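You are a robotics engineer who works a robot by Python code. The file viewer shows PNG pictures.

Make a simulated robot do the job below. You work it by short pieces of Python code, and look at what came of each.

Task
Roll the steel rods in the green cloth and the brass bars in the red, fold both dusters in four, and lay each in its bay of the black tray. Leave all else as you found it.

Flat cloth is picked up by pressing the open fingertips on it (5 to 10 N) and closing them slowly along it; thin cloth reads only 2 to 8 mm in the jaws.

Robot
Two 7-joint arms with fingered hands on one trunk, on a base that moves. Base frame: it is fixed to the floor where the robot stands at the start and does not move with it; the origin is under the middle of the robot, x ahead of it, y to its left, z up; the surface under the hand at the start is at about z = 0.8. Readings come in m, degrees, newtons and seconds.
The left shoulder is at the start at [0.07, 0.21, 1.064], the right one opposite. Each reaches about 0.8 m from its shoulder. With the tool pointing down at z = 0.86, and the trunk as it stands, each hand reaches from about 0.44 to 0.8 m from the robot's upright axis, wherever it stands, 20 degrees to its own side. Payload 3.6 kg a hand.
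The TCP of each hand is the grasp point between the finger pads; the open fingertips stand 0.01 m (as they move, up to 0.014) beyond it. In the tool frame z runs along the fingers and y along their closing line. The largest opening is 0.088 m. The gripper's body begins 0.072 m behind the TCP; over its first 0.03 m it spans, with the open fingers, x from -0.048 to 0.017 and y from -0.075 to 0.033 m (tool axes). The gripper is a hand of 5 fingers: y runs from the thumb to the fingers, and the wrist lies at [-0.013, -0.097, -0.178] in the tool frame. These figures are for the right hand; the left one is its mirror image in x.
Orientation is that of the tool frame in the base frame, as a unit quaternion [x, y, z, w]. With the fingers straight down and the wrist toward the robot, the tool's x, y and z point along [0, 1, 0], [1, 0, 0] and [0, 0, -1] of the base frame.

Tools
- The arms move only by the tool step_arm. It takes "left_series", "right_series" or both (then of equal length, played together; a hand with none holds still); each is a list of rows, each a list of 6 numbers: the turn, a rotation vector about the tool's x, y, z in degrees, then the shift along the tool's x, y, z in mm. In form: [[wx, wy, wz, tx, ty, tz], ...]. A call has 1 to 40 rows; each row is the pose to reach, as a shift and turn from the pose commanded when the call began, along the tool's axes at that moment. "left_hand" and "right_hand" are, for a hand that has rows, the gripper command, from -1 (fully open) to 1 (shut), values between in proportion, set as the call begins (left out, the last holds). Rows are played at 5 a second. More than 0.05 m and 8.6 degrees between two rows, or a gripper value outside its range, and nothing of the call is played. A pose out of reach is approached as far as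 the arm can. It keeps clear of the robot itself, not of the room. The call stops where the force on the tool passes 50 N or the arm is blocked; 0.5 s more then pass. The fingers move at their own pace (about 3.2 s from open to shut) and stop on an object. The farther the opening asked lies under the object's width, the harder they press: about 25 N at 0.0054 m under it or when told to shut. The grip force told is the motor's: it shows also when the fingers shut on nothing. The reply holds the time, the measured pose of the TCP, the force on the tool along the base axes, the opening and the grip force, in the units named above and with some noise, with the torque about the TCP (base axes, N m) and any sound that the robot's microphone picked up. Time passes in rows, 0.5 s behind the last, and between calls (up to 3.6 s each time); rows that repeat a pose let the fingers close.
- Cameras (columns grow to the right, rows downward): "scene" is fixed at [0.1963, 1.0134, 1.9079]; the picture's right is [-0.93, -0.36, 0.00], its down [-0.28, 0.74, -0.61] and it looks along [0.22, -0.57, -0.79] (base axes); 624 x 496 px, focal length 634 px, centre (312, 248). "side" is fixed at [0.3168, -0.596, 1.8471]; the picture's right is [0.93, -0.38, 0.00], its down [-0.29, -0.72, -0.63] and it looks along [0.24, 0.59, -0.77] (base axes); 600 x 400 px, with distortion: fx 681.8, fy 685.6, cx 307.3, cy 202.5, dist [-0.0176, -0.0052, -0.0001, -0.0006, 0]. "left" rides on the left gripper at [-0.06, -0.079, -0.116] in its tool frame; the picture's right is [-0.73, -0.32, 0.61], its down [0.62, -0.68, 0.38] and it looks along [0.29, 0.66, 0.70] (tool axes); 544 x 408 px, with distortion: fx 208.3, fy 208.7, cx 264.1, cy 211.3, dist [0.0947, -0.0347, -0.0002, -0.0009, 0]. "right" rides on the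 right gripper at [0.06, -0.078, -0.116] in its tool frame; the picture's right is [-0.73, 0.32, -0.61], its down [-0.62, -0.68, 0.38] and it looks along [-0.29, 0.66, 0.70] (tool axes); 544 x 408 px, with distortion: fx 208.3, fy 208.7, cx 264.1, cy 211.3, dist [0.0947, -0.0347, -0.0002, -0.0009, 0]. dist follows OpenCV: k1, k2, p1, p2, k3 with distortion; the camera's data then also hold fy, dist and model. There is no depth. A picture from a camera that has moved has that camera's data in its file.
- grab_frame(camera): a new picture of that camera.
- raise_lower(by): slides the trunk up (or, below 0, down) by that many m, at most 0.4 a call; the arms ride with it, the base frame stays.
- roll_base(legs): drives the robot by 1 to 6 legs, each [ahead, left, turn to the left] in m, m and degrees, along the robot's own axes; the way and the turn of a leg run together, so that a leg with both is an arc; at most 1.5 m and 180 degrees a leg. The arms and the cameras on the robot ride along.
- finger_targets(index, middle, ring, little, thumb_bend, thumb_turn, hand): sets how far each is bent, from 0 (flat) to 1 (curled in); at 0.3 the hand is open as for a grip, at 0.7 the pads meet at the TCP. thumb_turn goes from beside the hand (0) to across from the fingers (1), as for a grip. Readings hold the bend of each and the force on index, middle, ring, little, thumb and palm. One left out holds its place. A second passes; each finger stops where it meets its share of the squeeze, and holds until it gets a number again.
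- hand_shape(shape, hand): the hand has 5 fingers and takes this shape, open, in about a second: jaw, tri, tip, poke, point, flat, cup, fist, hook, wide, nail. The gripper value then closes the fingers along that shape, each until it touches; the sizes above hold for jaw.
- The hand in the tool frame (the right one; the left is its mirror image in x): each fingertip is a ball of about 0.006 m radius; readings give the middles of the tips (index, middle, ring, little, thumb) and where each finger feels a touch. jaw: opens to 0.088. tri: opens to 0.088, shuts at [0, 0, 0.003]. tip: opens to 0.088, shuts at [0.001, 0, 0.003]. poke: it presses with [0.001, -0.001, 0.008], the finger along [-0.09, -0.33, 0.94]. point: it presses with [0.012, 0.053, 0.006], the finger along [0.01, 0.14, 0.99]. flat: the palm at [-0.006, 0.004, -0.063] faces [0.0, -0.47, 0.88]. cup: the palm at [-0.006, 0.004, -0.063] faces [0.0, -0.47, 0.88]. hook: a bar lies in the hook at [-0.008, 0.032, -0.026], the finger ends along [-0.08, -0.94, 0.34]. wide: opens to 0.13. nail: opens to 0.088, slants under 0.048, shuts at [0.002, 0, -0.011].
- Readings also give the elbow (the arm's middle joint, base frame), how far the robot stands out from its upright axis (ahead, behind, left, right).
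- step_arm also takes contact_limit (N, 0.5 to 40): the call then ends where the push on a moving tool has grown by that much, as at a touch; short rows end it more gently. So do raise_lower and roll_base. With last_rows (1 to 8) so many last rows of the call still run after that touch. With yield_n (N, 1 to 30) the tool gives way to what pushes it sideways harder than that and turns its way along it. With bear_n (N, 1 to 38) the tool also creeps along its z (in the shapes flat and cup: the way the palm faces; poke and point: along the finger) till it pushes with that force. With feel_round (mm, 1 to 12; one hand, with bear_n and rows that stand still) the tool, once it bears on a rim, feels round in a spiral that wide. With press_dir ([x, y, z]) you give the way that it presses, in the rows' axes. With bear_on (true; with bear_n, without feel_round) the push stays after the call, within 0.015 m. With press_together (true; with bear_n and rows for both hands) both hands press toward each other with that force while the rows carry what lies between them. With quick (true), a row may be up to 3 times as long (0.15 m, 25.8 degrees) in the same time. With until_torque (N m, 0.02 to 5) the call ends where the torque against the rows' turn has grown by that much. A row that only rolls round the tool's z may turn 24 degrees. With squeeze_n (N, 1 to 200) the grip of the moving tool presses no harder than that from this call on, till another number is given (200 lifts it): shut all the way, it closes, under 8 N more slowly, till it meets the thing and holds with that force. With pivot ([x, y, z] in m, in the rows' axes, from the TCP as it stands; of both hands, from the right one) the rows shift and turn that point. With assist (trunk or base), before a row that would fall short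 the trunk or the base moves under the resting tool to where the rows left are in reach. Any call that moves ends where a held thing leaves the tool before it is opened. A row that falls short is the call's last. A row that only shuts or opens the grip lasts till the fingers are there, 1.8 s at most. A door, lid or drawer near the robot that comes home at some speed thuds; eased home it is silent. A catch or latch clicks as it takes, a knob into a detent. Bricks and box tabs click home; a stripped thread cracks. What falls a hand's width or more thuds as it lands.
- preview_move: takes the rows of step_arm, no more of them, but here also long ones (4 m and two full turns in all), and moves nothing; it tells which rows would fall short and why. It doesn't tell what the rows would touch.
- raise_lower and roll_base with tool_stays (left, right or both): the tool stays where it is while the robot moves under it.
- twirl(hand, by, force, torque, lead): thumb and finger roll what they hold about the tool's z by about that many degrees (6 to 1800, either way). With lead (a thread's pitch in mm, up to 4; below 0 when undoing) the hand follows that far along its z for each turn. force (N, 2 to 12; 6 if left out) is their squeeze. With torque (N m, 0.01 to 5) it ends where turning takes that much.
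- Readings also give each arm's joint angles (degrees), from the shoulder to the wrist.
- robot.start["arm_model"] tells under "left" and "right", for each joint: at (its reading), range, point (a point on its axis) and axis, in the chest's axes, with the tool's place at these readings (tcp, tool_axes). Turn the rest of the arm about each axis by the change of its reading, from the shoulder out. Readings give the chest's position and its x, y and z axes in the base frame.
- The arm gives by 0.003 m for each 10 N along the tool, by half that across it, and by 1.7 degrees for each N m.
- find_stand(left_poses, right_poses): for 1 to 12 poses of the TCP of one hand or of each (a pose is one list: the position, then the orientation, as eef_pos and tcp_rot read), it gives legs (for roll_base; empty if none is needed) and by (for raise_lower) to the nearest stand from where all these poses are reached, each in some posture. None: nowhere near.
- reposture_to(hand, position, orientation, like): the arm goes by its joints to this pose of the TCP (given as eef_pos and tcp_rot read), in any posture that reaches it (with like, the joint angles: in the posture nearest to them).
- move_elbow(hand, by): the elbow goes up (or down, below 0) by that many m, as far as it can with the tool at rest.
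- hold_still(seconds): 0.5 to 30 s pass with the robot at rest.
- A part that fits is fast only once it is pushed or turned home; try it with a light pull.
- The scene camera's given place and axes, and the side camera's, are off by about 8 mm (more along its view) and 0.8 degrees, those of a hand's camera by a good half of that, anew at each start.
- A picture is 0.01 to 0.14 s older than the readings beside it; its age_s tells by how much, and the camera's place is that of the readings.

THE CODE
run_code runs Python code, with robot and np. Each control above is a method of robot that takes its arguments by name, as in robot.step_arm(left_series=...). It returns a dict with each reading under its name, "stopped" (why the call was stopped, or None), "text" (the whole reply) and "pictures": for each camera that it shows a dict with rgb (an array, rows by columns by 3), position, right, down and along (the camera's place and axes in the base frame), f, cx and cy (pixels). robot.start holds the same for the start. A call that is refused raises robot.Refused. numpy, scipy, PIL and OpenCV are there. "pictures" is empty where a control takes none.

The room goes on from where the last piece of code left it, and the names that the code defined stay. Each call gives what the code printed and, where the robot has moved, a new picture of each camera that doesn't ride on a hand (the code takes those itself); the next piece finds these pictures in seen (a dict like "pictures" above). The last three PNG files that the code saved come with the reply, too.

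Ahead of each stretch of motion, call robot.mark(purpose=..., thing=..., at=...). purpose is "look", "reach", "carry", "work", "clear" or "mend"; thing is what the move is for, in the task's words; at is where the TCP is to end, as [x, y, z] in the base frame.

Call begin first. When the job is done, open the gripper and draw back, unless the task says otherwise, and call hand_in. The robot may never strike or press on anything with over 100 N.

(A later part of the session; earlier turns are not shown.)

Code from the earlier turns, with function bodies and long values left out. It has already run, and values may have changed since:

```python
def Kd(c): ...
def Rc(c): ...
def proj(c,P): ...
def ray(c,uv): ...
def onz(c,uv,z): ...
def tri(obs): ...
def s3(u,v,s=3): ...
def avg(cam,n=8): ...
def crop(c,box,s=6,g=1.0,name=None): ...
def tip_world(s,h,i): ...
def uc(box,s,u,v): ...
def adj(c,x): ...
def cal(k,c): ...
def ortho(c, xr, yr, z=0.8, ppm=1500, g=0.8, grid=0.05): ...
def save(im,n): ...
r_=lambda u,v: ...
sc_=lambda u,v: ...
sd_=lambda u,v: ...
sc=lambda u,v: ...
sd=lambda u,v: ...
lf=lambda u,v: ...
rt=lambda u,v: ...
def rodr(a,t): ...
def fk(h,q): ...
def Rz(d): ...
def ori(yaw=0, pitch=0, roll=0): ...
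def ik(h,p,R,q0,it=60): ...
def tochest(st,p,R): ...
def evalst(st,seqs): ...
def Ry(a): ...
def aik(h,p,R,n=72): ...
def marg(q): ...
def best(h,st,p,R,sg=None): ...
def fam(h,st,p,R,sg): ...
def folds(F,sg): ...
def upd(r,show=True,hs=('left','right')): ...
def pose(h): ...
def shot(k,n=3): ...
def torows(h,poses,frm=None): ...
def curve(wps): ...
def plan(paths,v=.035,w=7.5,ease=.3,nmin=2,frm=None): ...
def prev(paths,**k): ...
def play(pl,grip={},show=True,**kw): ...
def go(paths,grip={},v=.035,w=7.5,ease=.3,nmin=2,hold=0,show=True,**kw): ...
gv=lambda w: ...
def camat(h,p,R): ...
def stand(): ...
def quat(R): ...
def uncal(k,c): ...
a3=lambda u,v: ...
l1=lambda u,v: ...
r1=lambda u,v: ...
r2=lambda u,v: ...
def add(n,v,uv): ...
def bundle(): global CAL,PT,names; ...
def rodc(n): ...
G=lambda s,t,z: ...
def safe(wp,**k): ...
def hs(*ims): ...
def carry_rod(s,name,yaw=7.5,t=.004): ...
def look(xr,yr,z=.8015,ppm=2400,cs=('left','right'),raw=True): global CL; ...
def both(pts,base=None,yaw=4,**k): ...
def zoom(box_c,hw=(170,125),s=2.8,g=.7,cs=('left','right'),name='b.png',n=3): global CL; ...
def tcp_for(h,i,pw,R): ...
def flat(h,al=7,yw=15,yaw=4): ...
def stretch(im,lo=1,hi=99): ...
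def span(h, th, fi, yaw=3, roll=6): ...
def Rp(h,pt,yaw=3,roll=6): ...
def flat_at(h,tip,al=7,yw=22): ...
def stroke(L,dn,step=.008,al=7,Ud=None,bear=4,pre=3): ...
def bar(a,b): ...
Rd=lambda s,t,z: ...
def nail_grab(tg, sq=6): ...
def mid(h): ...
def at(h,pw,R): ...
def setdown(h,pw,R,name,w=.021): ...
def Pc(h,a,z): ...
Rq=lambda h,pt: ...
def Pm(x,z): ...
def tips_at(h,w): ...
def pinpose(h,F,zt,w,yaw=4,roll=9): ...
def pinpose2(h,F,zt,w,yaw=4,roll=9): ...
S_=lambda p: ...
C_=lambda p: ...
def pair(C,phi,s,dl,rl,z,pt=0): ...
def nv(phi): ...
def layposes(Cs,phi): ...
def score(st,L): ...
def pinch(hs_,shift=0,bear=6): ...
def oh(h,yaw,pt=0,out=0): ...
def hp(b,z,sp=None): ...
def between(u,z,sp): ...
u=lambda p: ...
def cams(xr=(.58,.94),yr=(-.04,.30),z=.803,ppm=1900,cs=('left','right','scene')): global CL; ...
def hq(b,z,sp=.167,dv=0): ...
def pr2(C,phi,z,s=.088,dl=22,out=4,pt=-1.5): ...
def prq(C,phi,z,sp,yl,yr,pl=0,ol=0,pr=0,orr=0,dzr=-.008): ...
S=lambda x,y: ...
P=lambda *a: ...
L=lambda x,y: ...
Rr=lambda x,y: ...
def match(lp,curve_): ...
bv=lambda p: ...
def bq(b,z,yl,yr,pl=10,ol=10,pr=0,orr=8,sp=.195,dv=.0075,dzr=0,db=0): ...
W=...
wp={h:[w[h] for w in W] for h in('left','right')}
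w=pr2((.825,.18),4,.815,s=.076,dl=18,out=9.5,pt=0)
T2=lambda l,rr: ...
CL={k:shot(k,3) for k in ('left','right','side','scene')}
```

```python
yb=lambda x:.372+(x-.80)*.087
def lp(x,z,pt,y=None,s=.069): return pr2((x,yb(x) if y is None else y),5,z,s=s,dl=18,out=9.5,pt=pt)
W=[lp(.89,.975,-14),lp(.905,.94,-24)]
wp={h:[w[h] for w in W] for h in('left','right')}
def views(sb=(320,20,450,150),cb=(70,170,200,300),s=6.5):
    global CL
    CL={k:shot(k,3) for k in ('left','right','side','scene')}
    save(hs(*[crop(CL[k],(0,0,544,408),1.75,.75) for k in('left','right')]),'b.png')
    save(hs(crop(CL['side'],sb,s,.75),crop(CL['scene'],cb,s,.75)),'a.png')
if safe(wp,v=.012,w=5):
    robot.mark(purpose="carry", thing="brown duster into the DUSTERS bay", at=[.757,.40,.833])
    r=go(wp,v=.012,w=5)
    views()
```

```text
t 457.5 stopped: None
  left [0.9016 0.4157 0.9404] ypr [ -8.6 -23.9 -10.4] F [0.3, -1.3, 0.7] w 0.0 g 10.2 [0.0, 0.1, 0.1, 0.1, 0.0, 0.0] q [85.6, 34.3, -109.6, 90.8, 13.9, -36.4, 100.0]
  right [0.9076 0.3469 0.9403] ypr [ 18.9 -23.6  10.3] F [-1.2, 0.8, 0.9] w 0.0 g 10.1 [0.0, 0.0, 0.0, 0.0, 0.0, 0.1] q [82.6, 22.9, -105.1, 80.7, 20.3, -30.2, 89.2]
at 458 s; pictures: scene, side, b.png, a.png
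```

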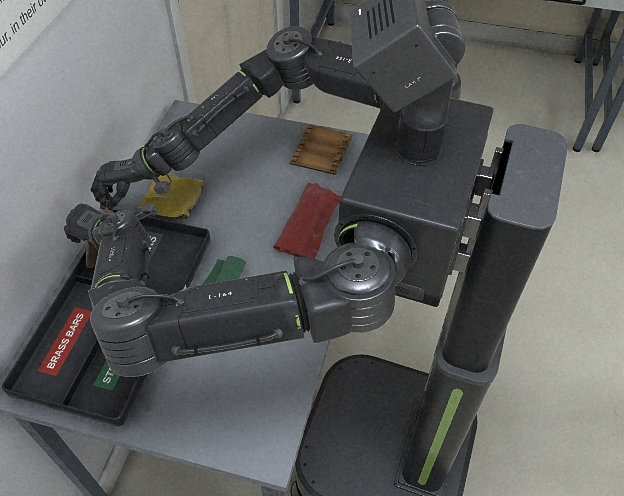

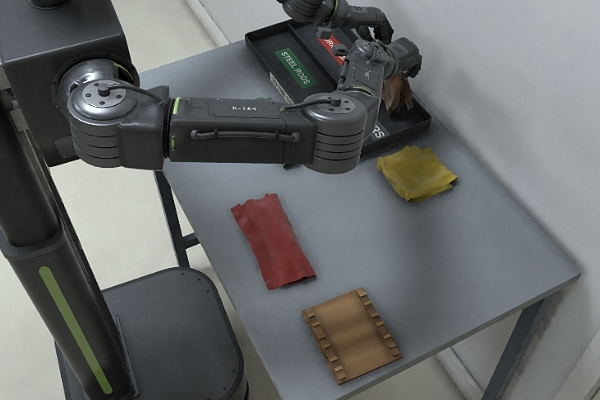

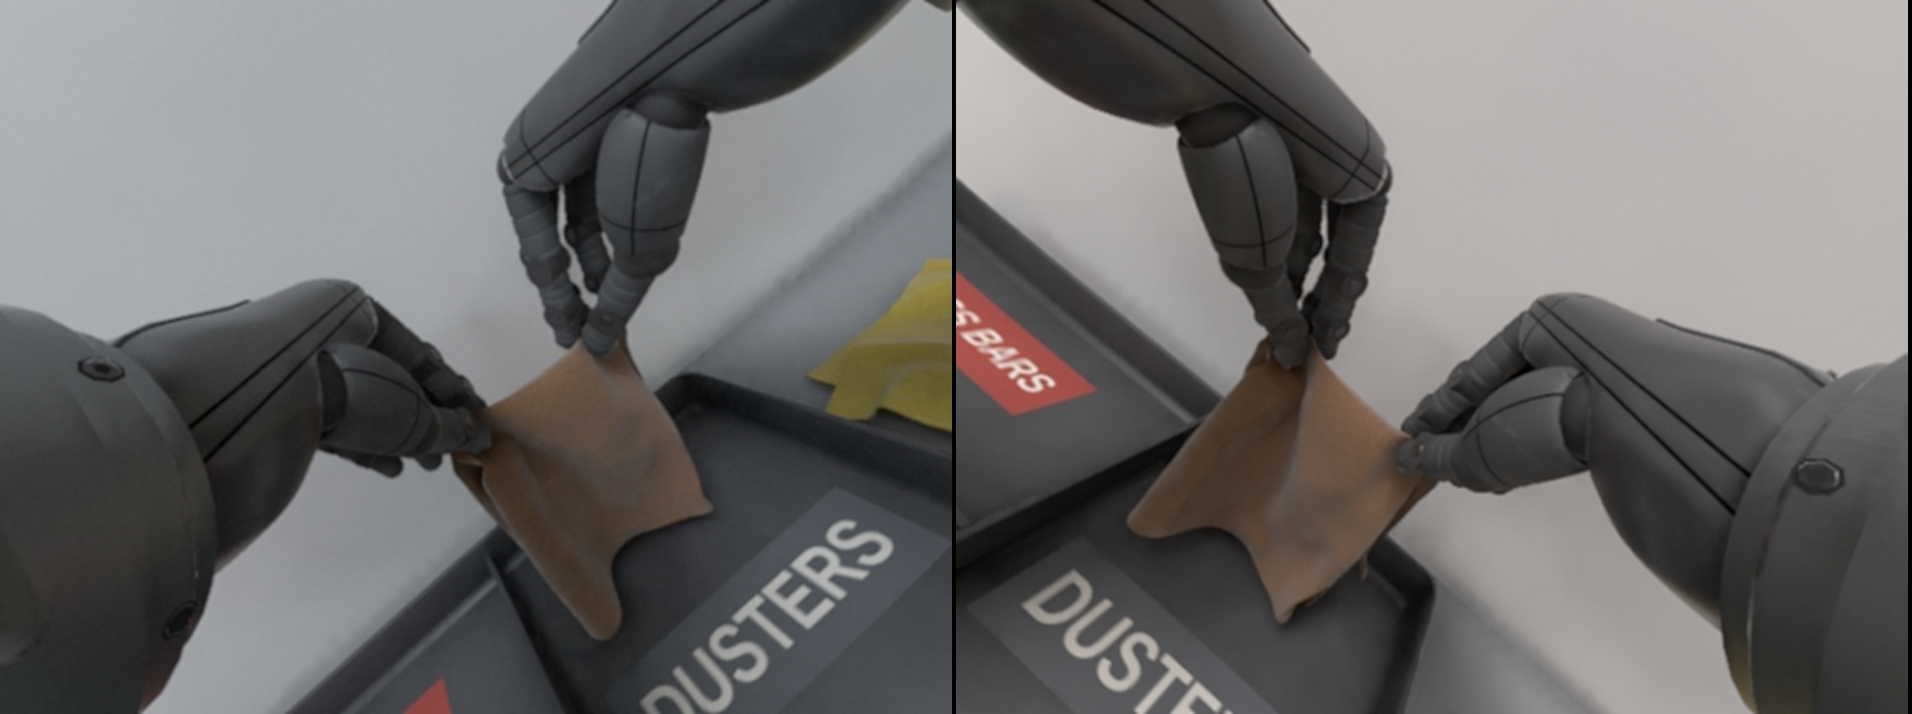

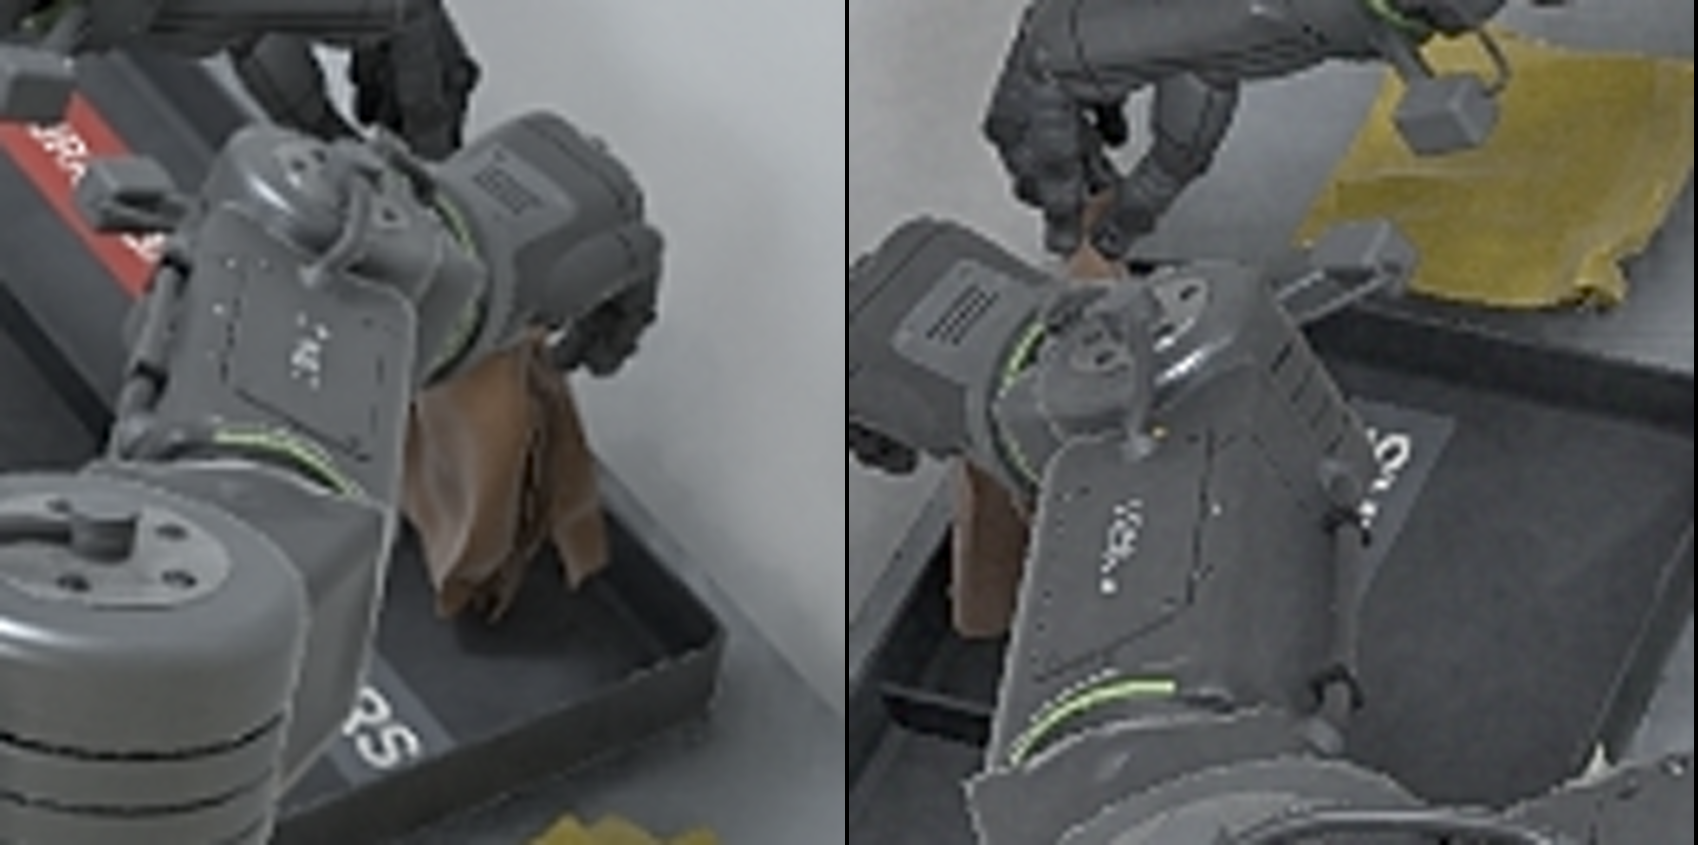

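```python
print('nearL',T2((604,640),(1128,522)));print('nearR',T2((712,510),(1281,622)));print('mid',T2((620,548),(1225,527)))
print('label',T2((835,490),(1318,735)), [onz(CL['left'],u((835,490)),z) for z in(.803,.806)])
print('lab2',T2((607,700),(1082,540)))
print('nearR+side',tri([(CL['left'],u((712,510))),(CL['right'],u((1281-956,622))),(CL['side'],(320+443/6.5,20+615/6.5))]))
print('farR',tri([(CL['right'],u((1365-956,577))),(CL['side'],(320+578/6.5,20+587/6.5))]))
print('traycorner',tri([(CL['left'],u((685,376))),(CL['right'],u((1432-956,582))),(CL['side'],(320+722/6.5,20+630/6.5))]))
```

```text
nearL (array([0.8689, 0.4246, 0.8249]), [array([-1. , -1.2]), array([-1.2,  1.1])])
nearR (array([0.8925, 0.3414, 0.8155]), [array([-1. , -0.8]), array([-0.7,  1.1])])
mid (array([0.89  , 0.3925, 0.8371]), [array([-1., -1.]), array([-1. ,  1.1])])
label (array([0.8695, 0.2994, 0.8199]), [array([-4.7, -3.1]), array([-3. ,  5.3])]) [array([[0.8745, 0.2918, 0.803 ]]), array([[0.873 , 0.2932, 0.806 ]])]
lab2 (array([0.8684, 0.4438, 0.7857]), [array([-1. , -1.4]), array([-1.4,  1.2])])
nearR+side (array([0.8906, 0.3419, 0.8181]), [array([-0.4, -0.6]), array([-1.5,  1.3]), array([ 0.3, -0.2])])
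farR (array([0.9286, 0.3218, 0.8344]), [array([-0.4,  0.7]), array([ 0.2, -0.2])])
traycorner (array([0.9617, 0.2853, 0.8333]), [array([-1.3, -0.8]), array([-0.3,  0.7]), array([-0.2,  0.3])])
at 458 s; pictures: none, as the robot has not moved
```

```python
W=[lp(.897,.923,-24),lp(.868,.916,-22),lp(.835,.909,-18)]
wp={h:[w[h] for w in W] for h in('left','right')}
if safe(wp,v=.011,w=5):
    r=go(wp,v=.011,w=5)
    views((300,30,430,160),(80,170,210,300))
```

```text
t 460.4 stopped: None
  left [0.8322 0.4099 0.9087] ypr [-10.  -17.6 -10. ] F [0.5, -0.6, 0.6] w 0.0 g 10.0 [0.0, 0.0, 0.0, 0.1, 0.0, 0.0] q [84.3, 38.0, -111.8, 103.1, 15.3, -43.2, 100.0]
  right [0.8379 0.3414 0.9087] ypr [ 20.  -18.   10.2] F [-0.9, 0.8, 0.6] w 0.0 g 10.2 [0.0, 0.1, 0.0, 0.0, 0.1, 0.0] q [81.1, 28.0, -107.0, 94.9, 19.5, -38.2, 91.1]
at 460 s; pictures: scene, side, b.png, a.png
```

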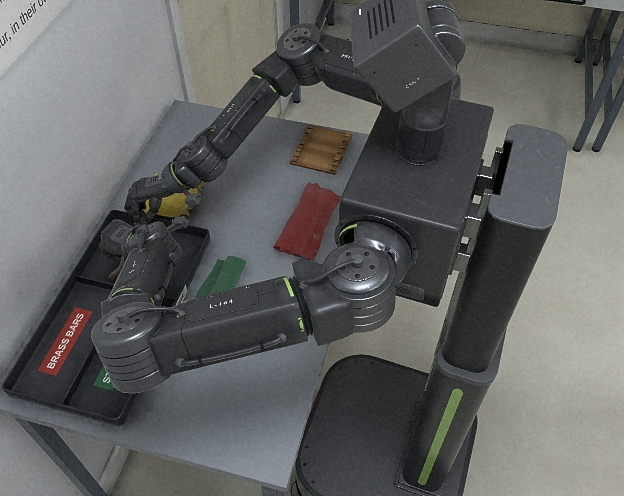

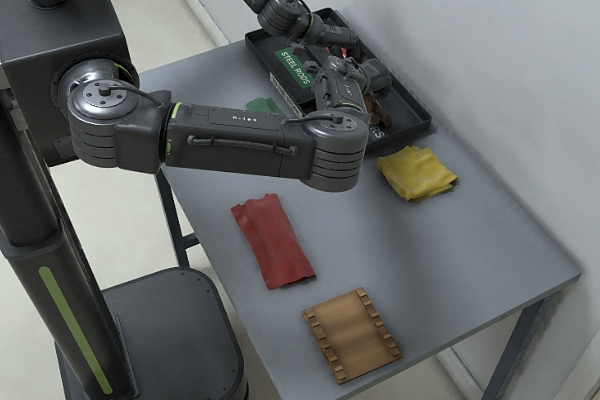

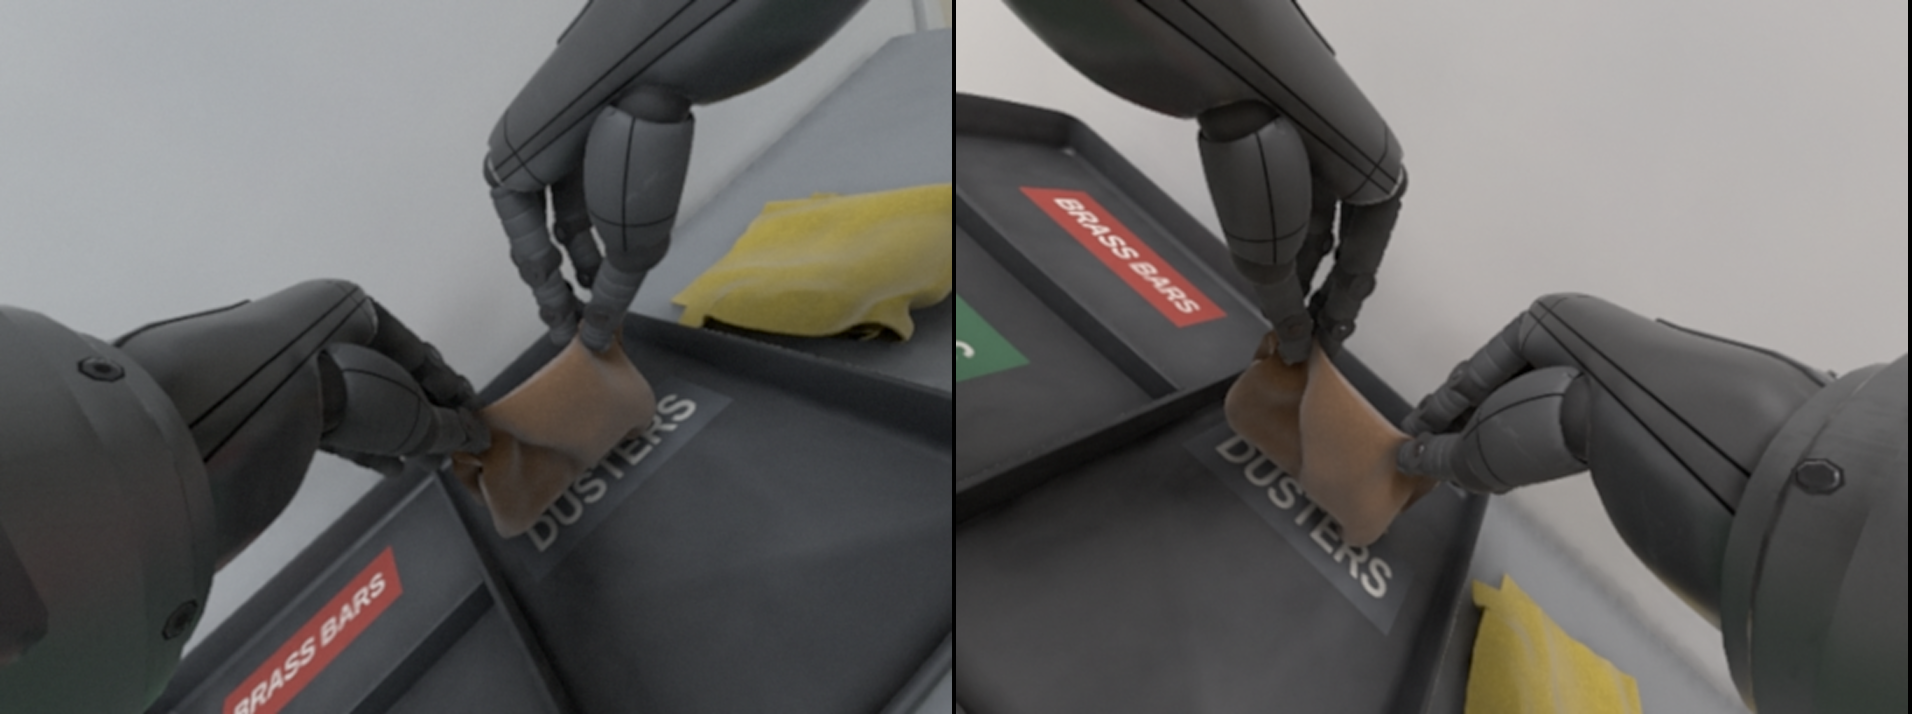

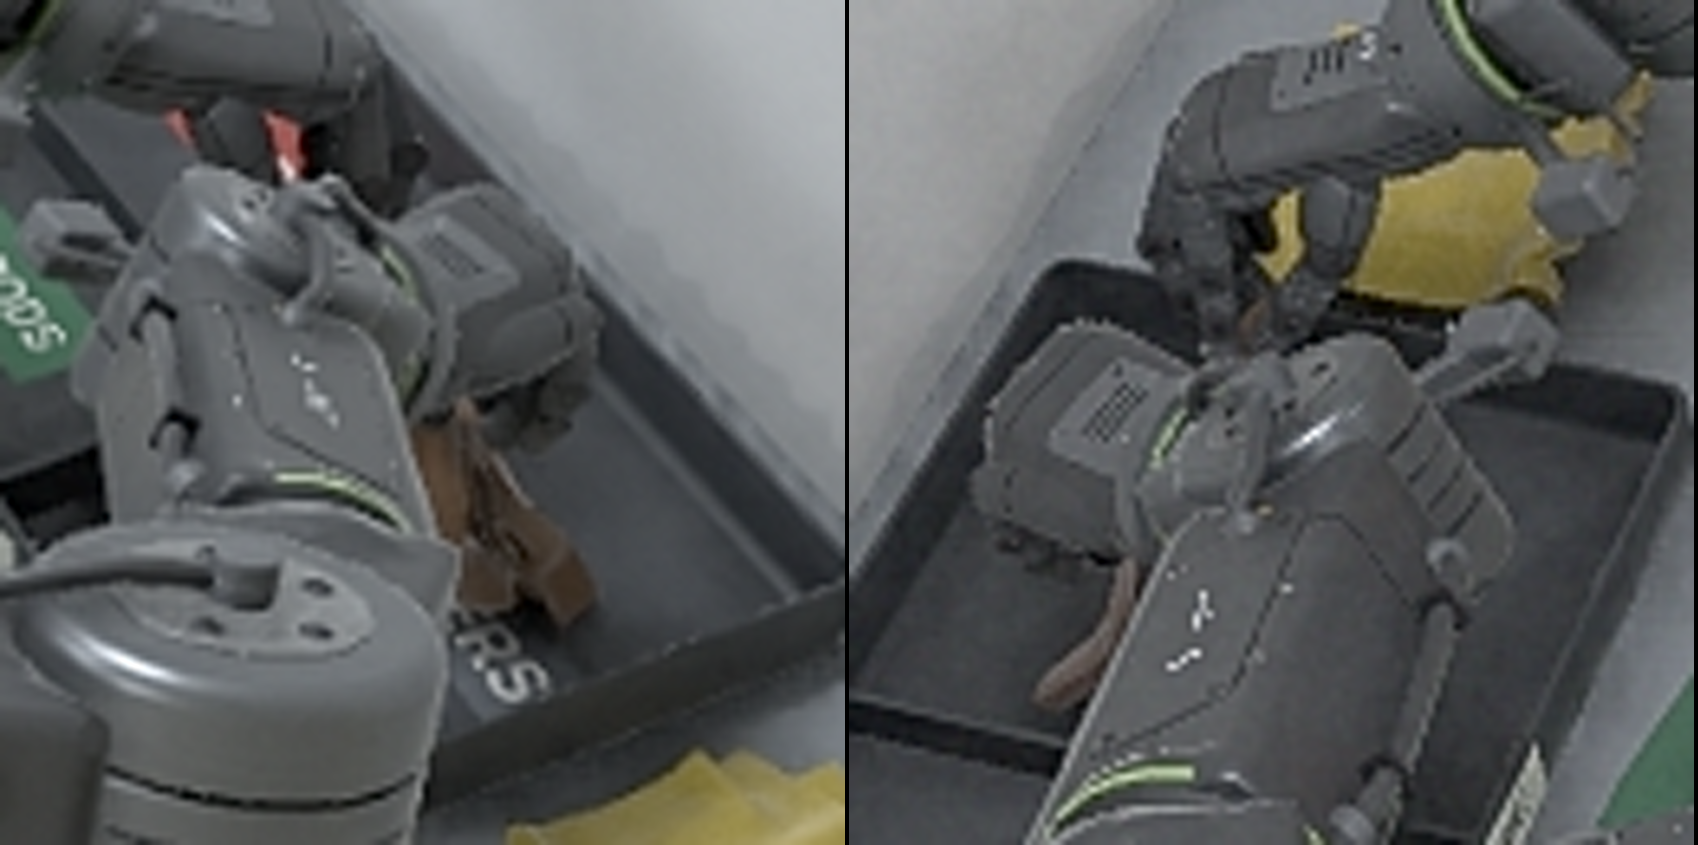

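```python
W=[lp(.803,.885,-17),lp(.774,.856,-17),lp(.752,.833,-18)]
wp={h:[w[h] for w in W] for h in('left','right')}
if safe(wp,v=.012,w=5):
    r=go(wp,v=.012,w=5)
    views((280,50,410,180),(90,175,220,305))
```

```text
t 463.4 stopped: None
  left [0.749  0.402  0.8332] ypr [-10.1 -17.7  -9.8] F [0.9, -1.7, 1.0] w 0.0 g 10.3 [0.0, 0.0, 0.0, 0.0, 0.1, 0.0] q [70.8, 39.5, -113.1, 111.3, -4.3, -53.5, 109.7]
  right [0.7549 0.333  0.8337] ypr [ 20.  -17.3   9.8] F [-1.1, 1.3, -0.1] w 0.0 g 10.2 [0.1, 0.1, 0.0, 0.0, 0.0, 0.1] q [67.3, 32.2, -106.6, 104.9, 0.7, -47.0, 98.7]
at 463 s; pictures: scene, side, b.png, a.png
```

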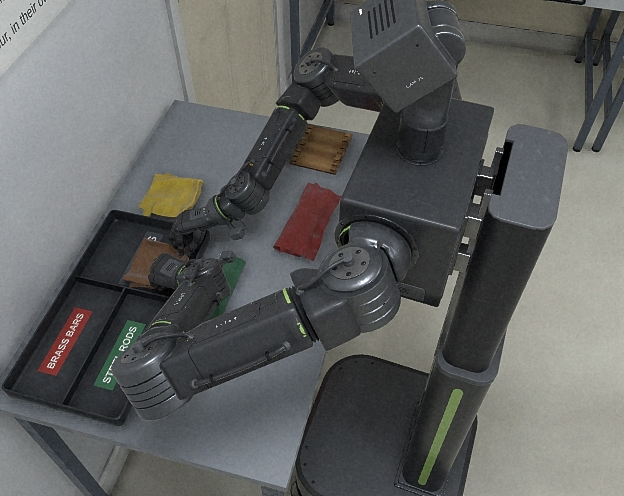

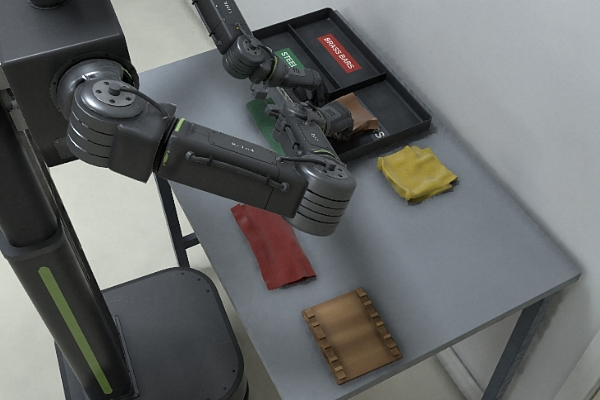

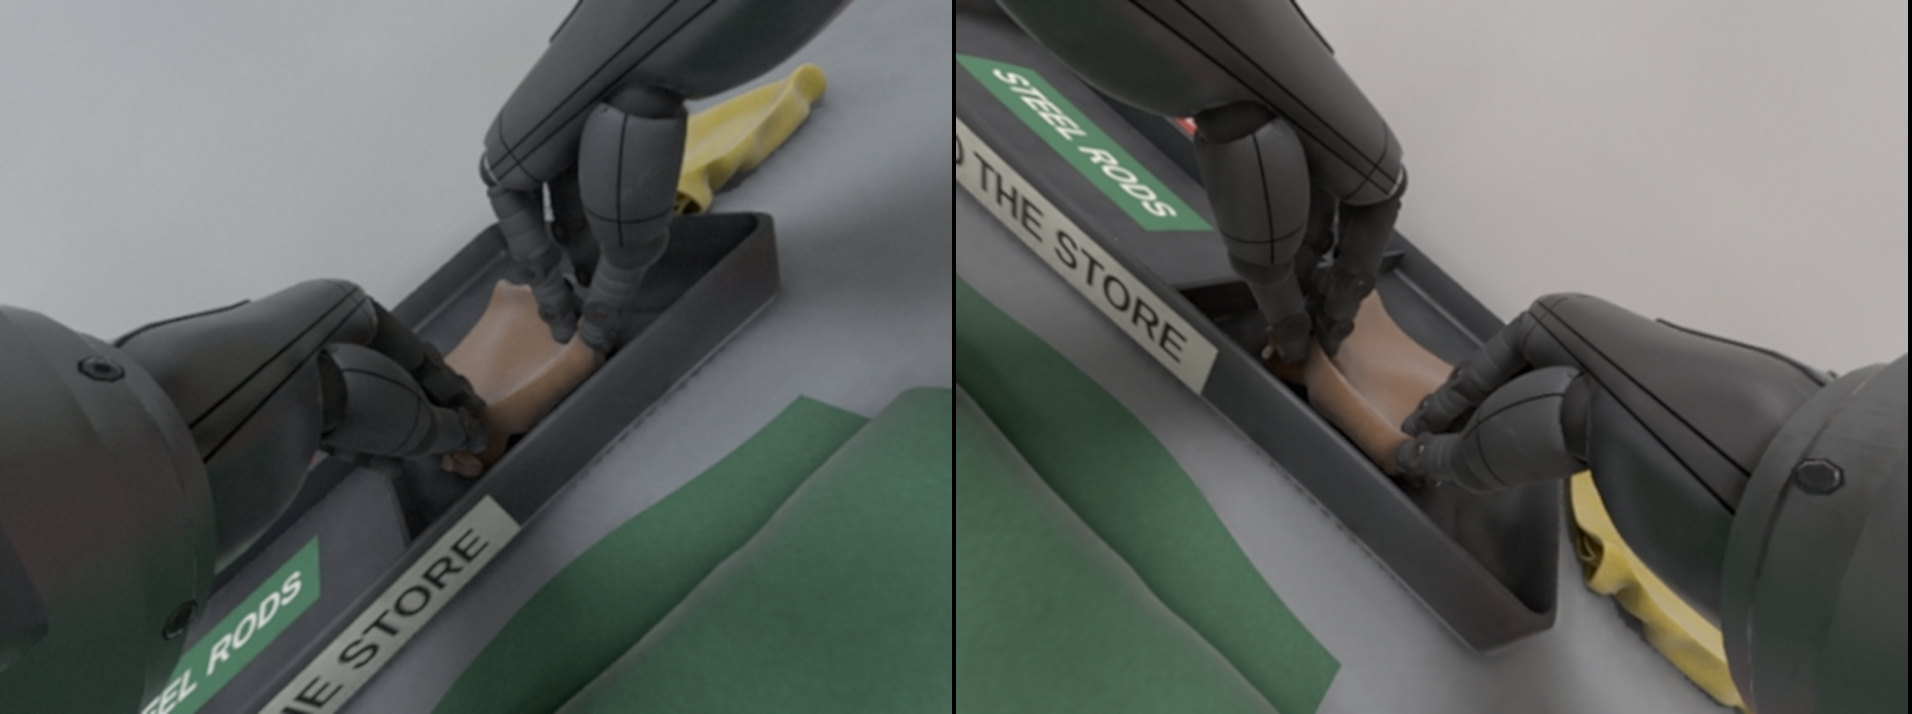

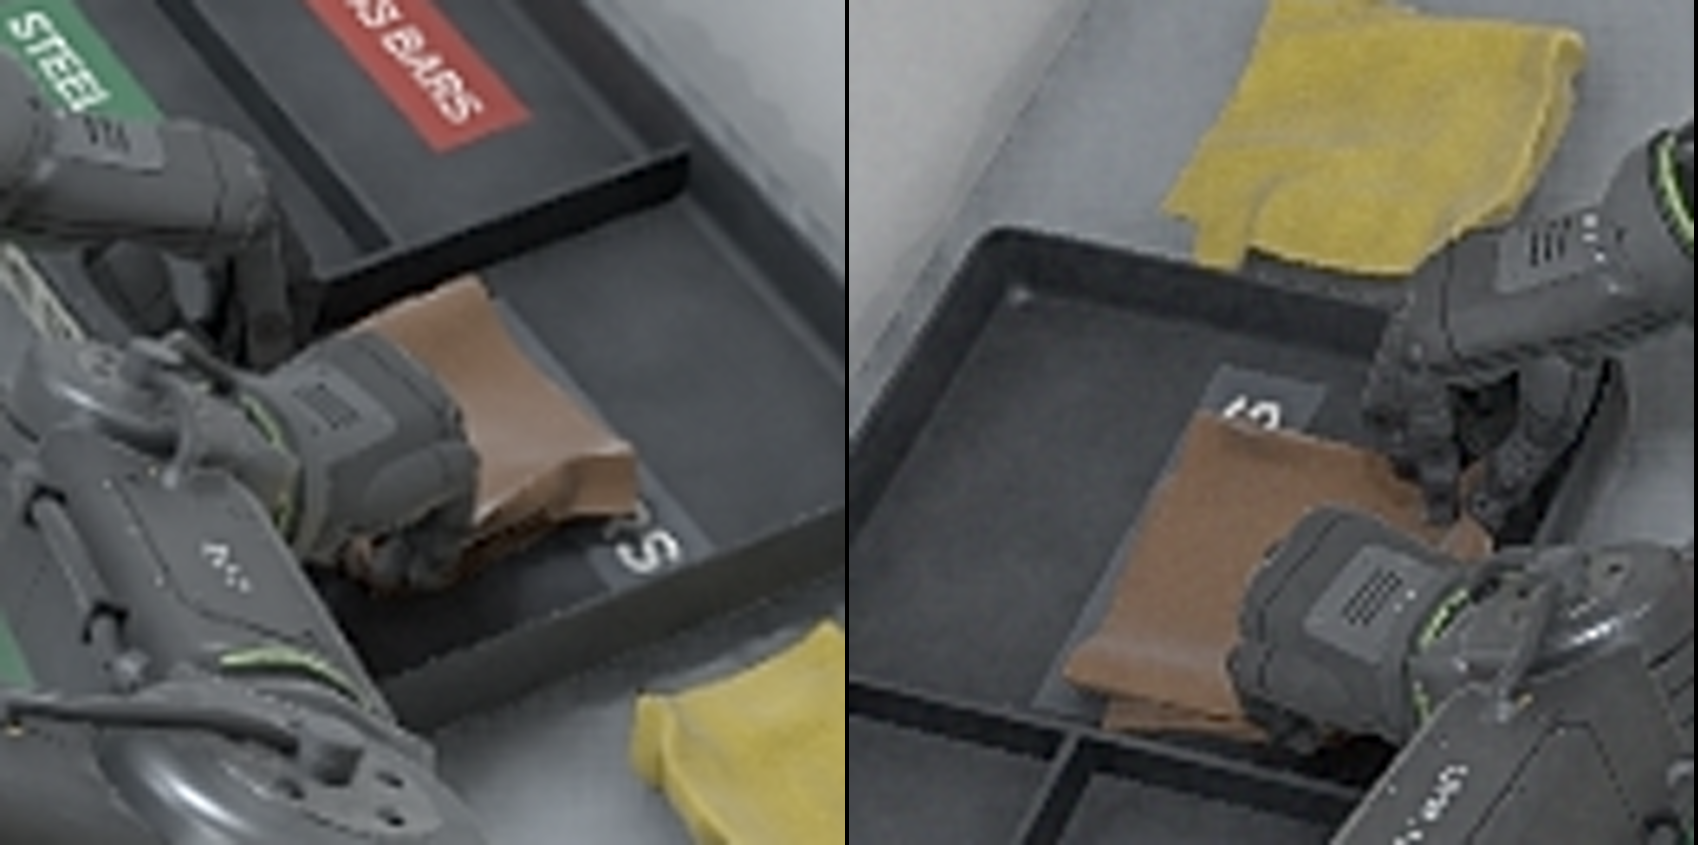

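```python
robot.mark(purpose="clear", thing="brown duster: let go", at=[.755,.40,.88])
pl={}
for h in('left','right'):
    p,R=pose(h)
    pl[h]=[(p+P(dx,0,dz),R) for dx,dz in[(0,-.001),(0,-.001),(.001,0),(.002,.001),(.002,.004),(.001,.012),(-.001,.025),(-.002,.042)]]
r=play(pl,grip={'left':gv(.018),'right':gv(.018)})
views((280,50,410,180),(90,175,220,305))
```

```text
t 466.3 stopped: None
  left [0.7471 0.4021 0.8747] ypr [-10.1 -17.7  -9.8] F [0.9, -0.3, 0.9] w 0.0174 g 0.1 [0.1, 0.0, 0.1, 0.1, 0.0, 0.0] q [76.2, 41.8, -112.4, 117.5, 2.0, -56.1, 106.4]
  right [0.7527 0.3329 0.875 ] ypr [ 20.  -17.7   9.8] F [-0.6, 0.0, -0.2] w 0.019 g 0.1 [0.0, 0.1, 0.0, 0.1, 0.0, 0.0] q [72.8, 34.1, -106.5, 111.1, 6.1, -50.2, 96.9]
at 466 s; pictures: scene, side, b.png, a.png
```

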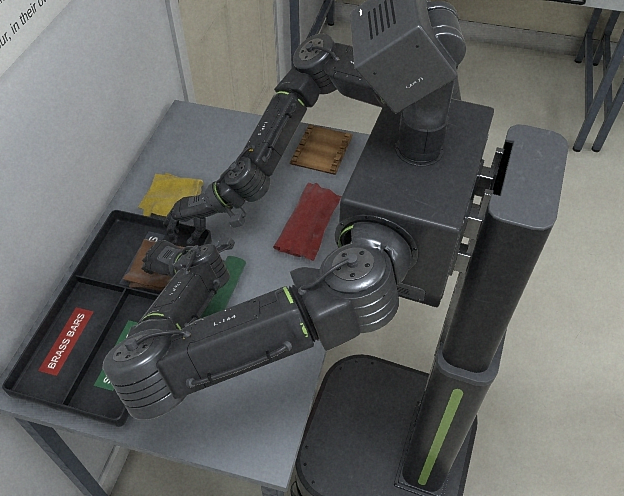

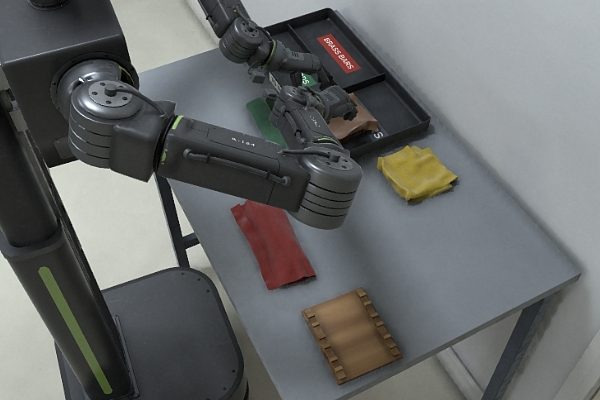

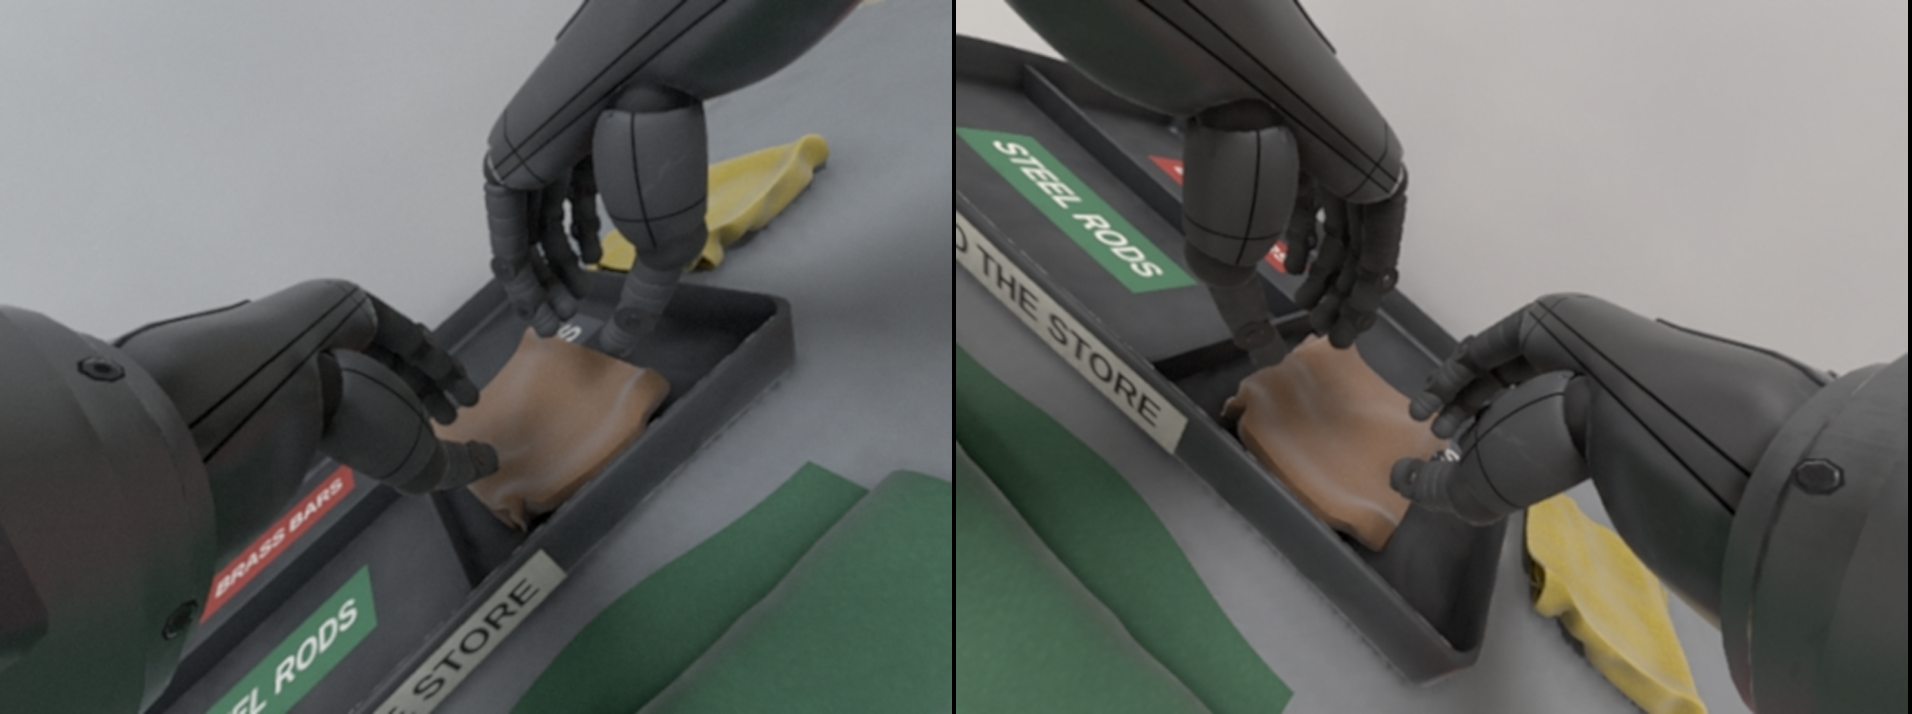

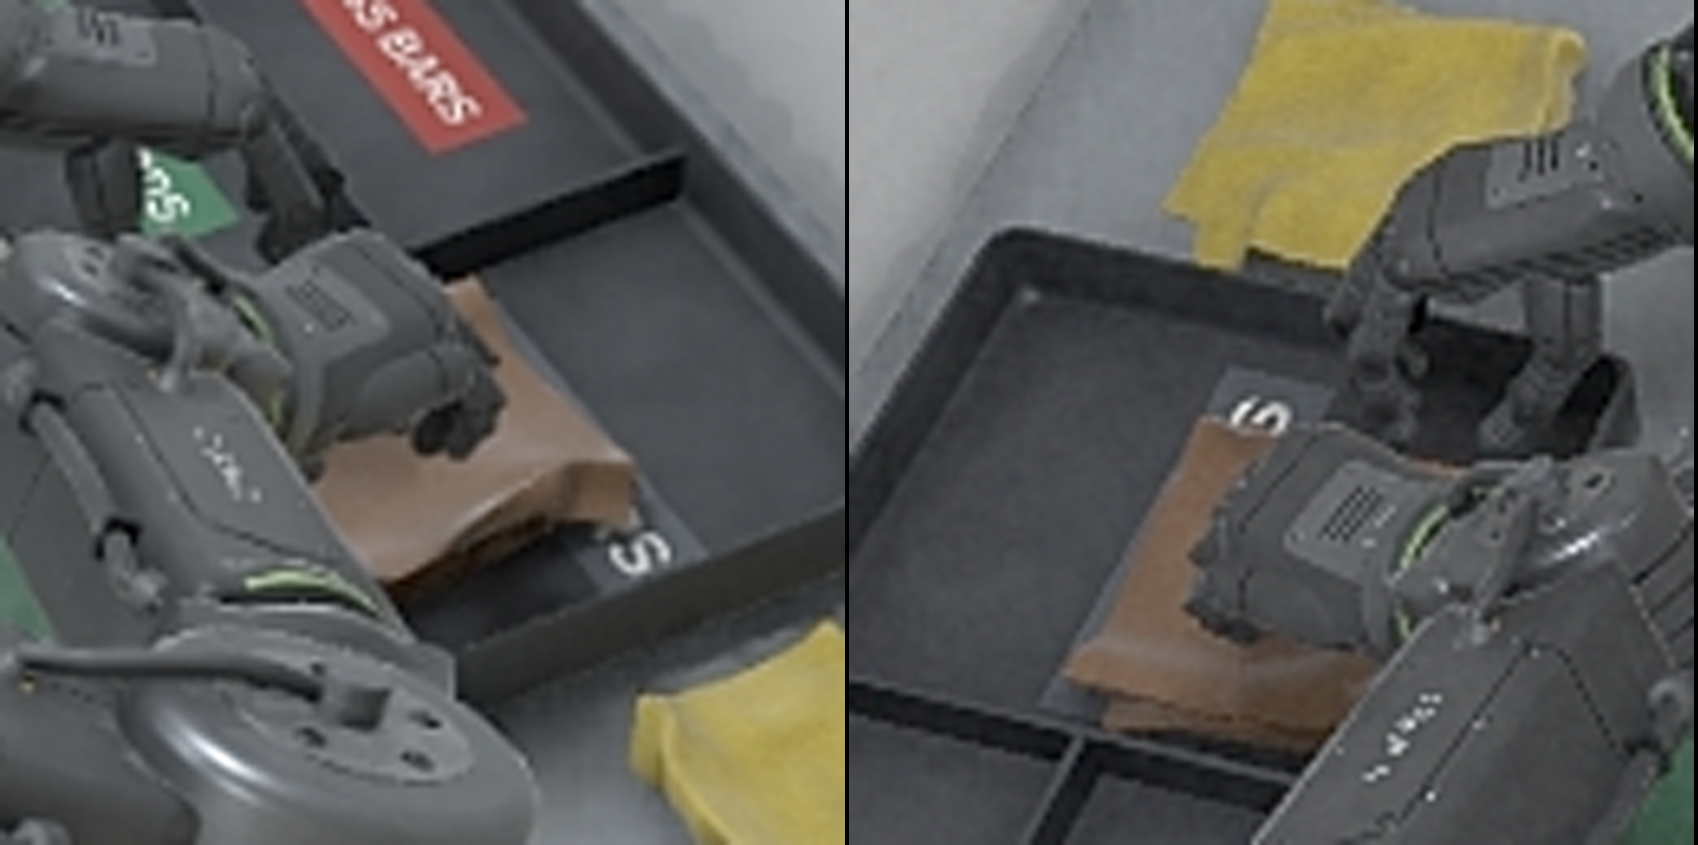

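```python
W=[pr2((.78,.30),4,.895,s=.071,dl=18,out=9.5,pt=-11),pr2((.822,.18),2,.872,s=.074,dl=18,out=9.5,pt=0)]
wp={h:[w[h] for w in W] for h in('left','right')}
if safe(wp,v=.026,w=6):
    robot.mark(purpose="reach", thing="yellow duster: folded edge", at=[.822,.217,.817])
    r=go(wp,grip={'left':gv(.03),'right':gv(.03)},v=.026,w=6)
    cams((.76,.98),(.07,.29),z=.815,ppm=2700,cs=('left','right','scene'))
```

```text
t 469.9 stopped: None
  left [0.8214 0.2174 0.873 ] ypr [-16.   -0.2  -9.6] F [0.6, -0.6, -0.2] w 0.0283 g 0.0 [0.0, 0.1, 0.1, 0.0, 0.0, 0.1] q [82.5, 2.8, -109.0, 71.8, 52.4, -44.8, 78.2]
  right [0.8224 0.1428 0.8715] ypr [19.9 -0.1  9.7] F [-2.3, -0.1, 0.2] w 0.0302 g 0.0 [0.0, 0.0, 0.0, 0.0, 0.1, 0.1] q [93.4, 46.5, -124.0, 91.8, 71.4, -22.1, 43.9]
at 470 s; pictures: scene, side, a.png, b.png
```

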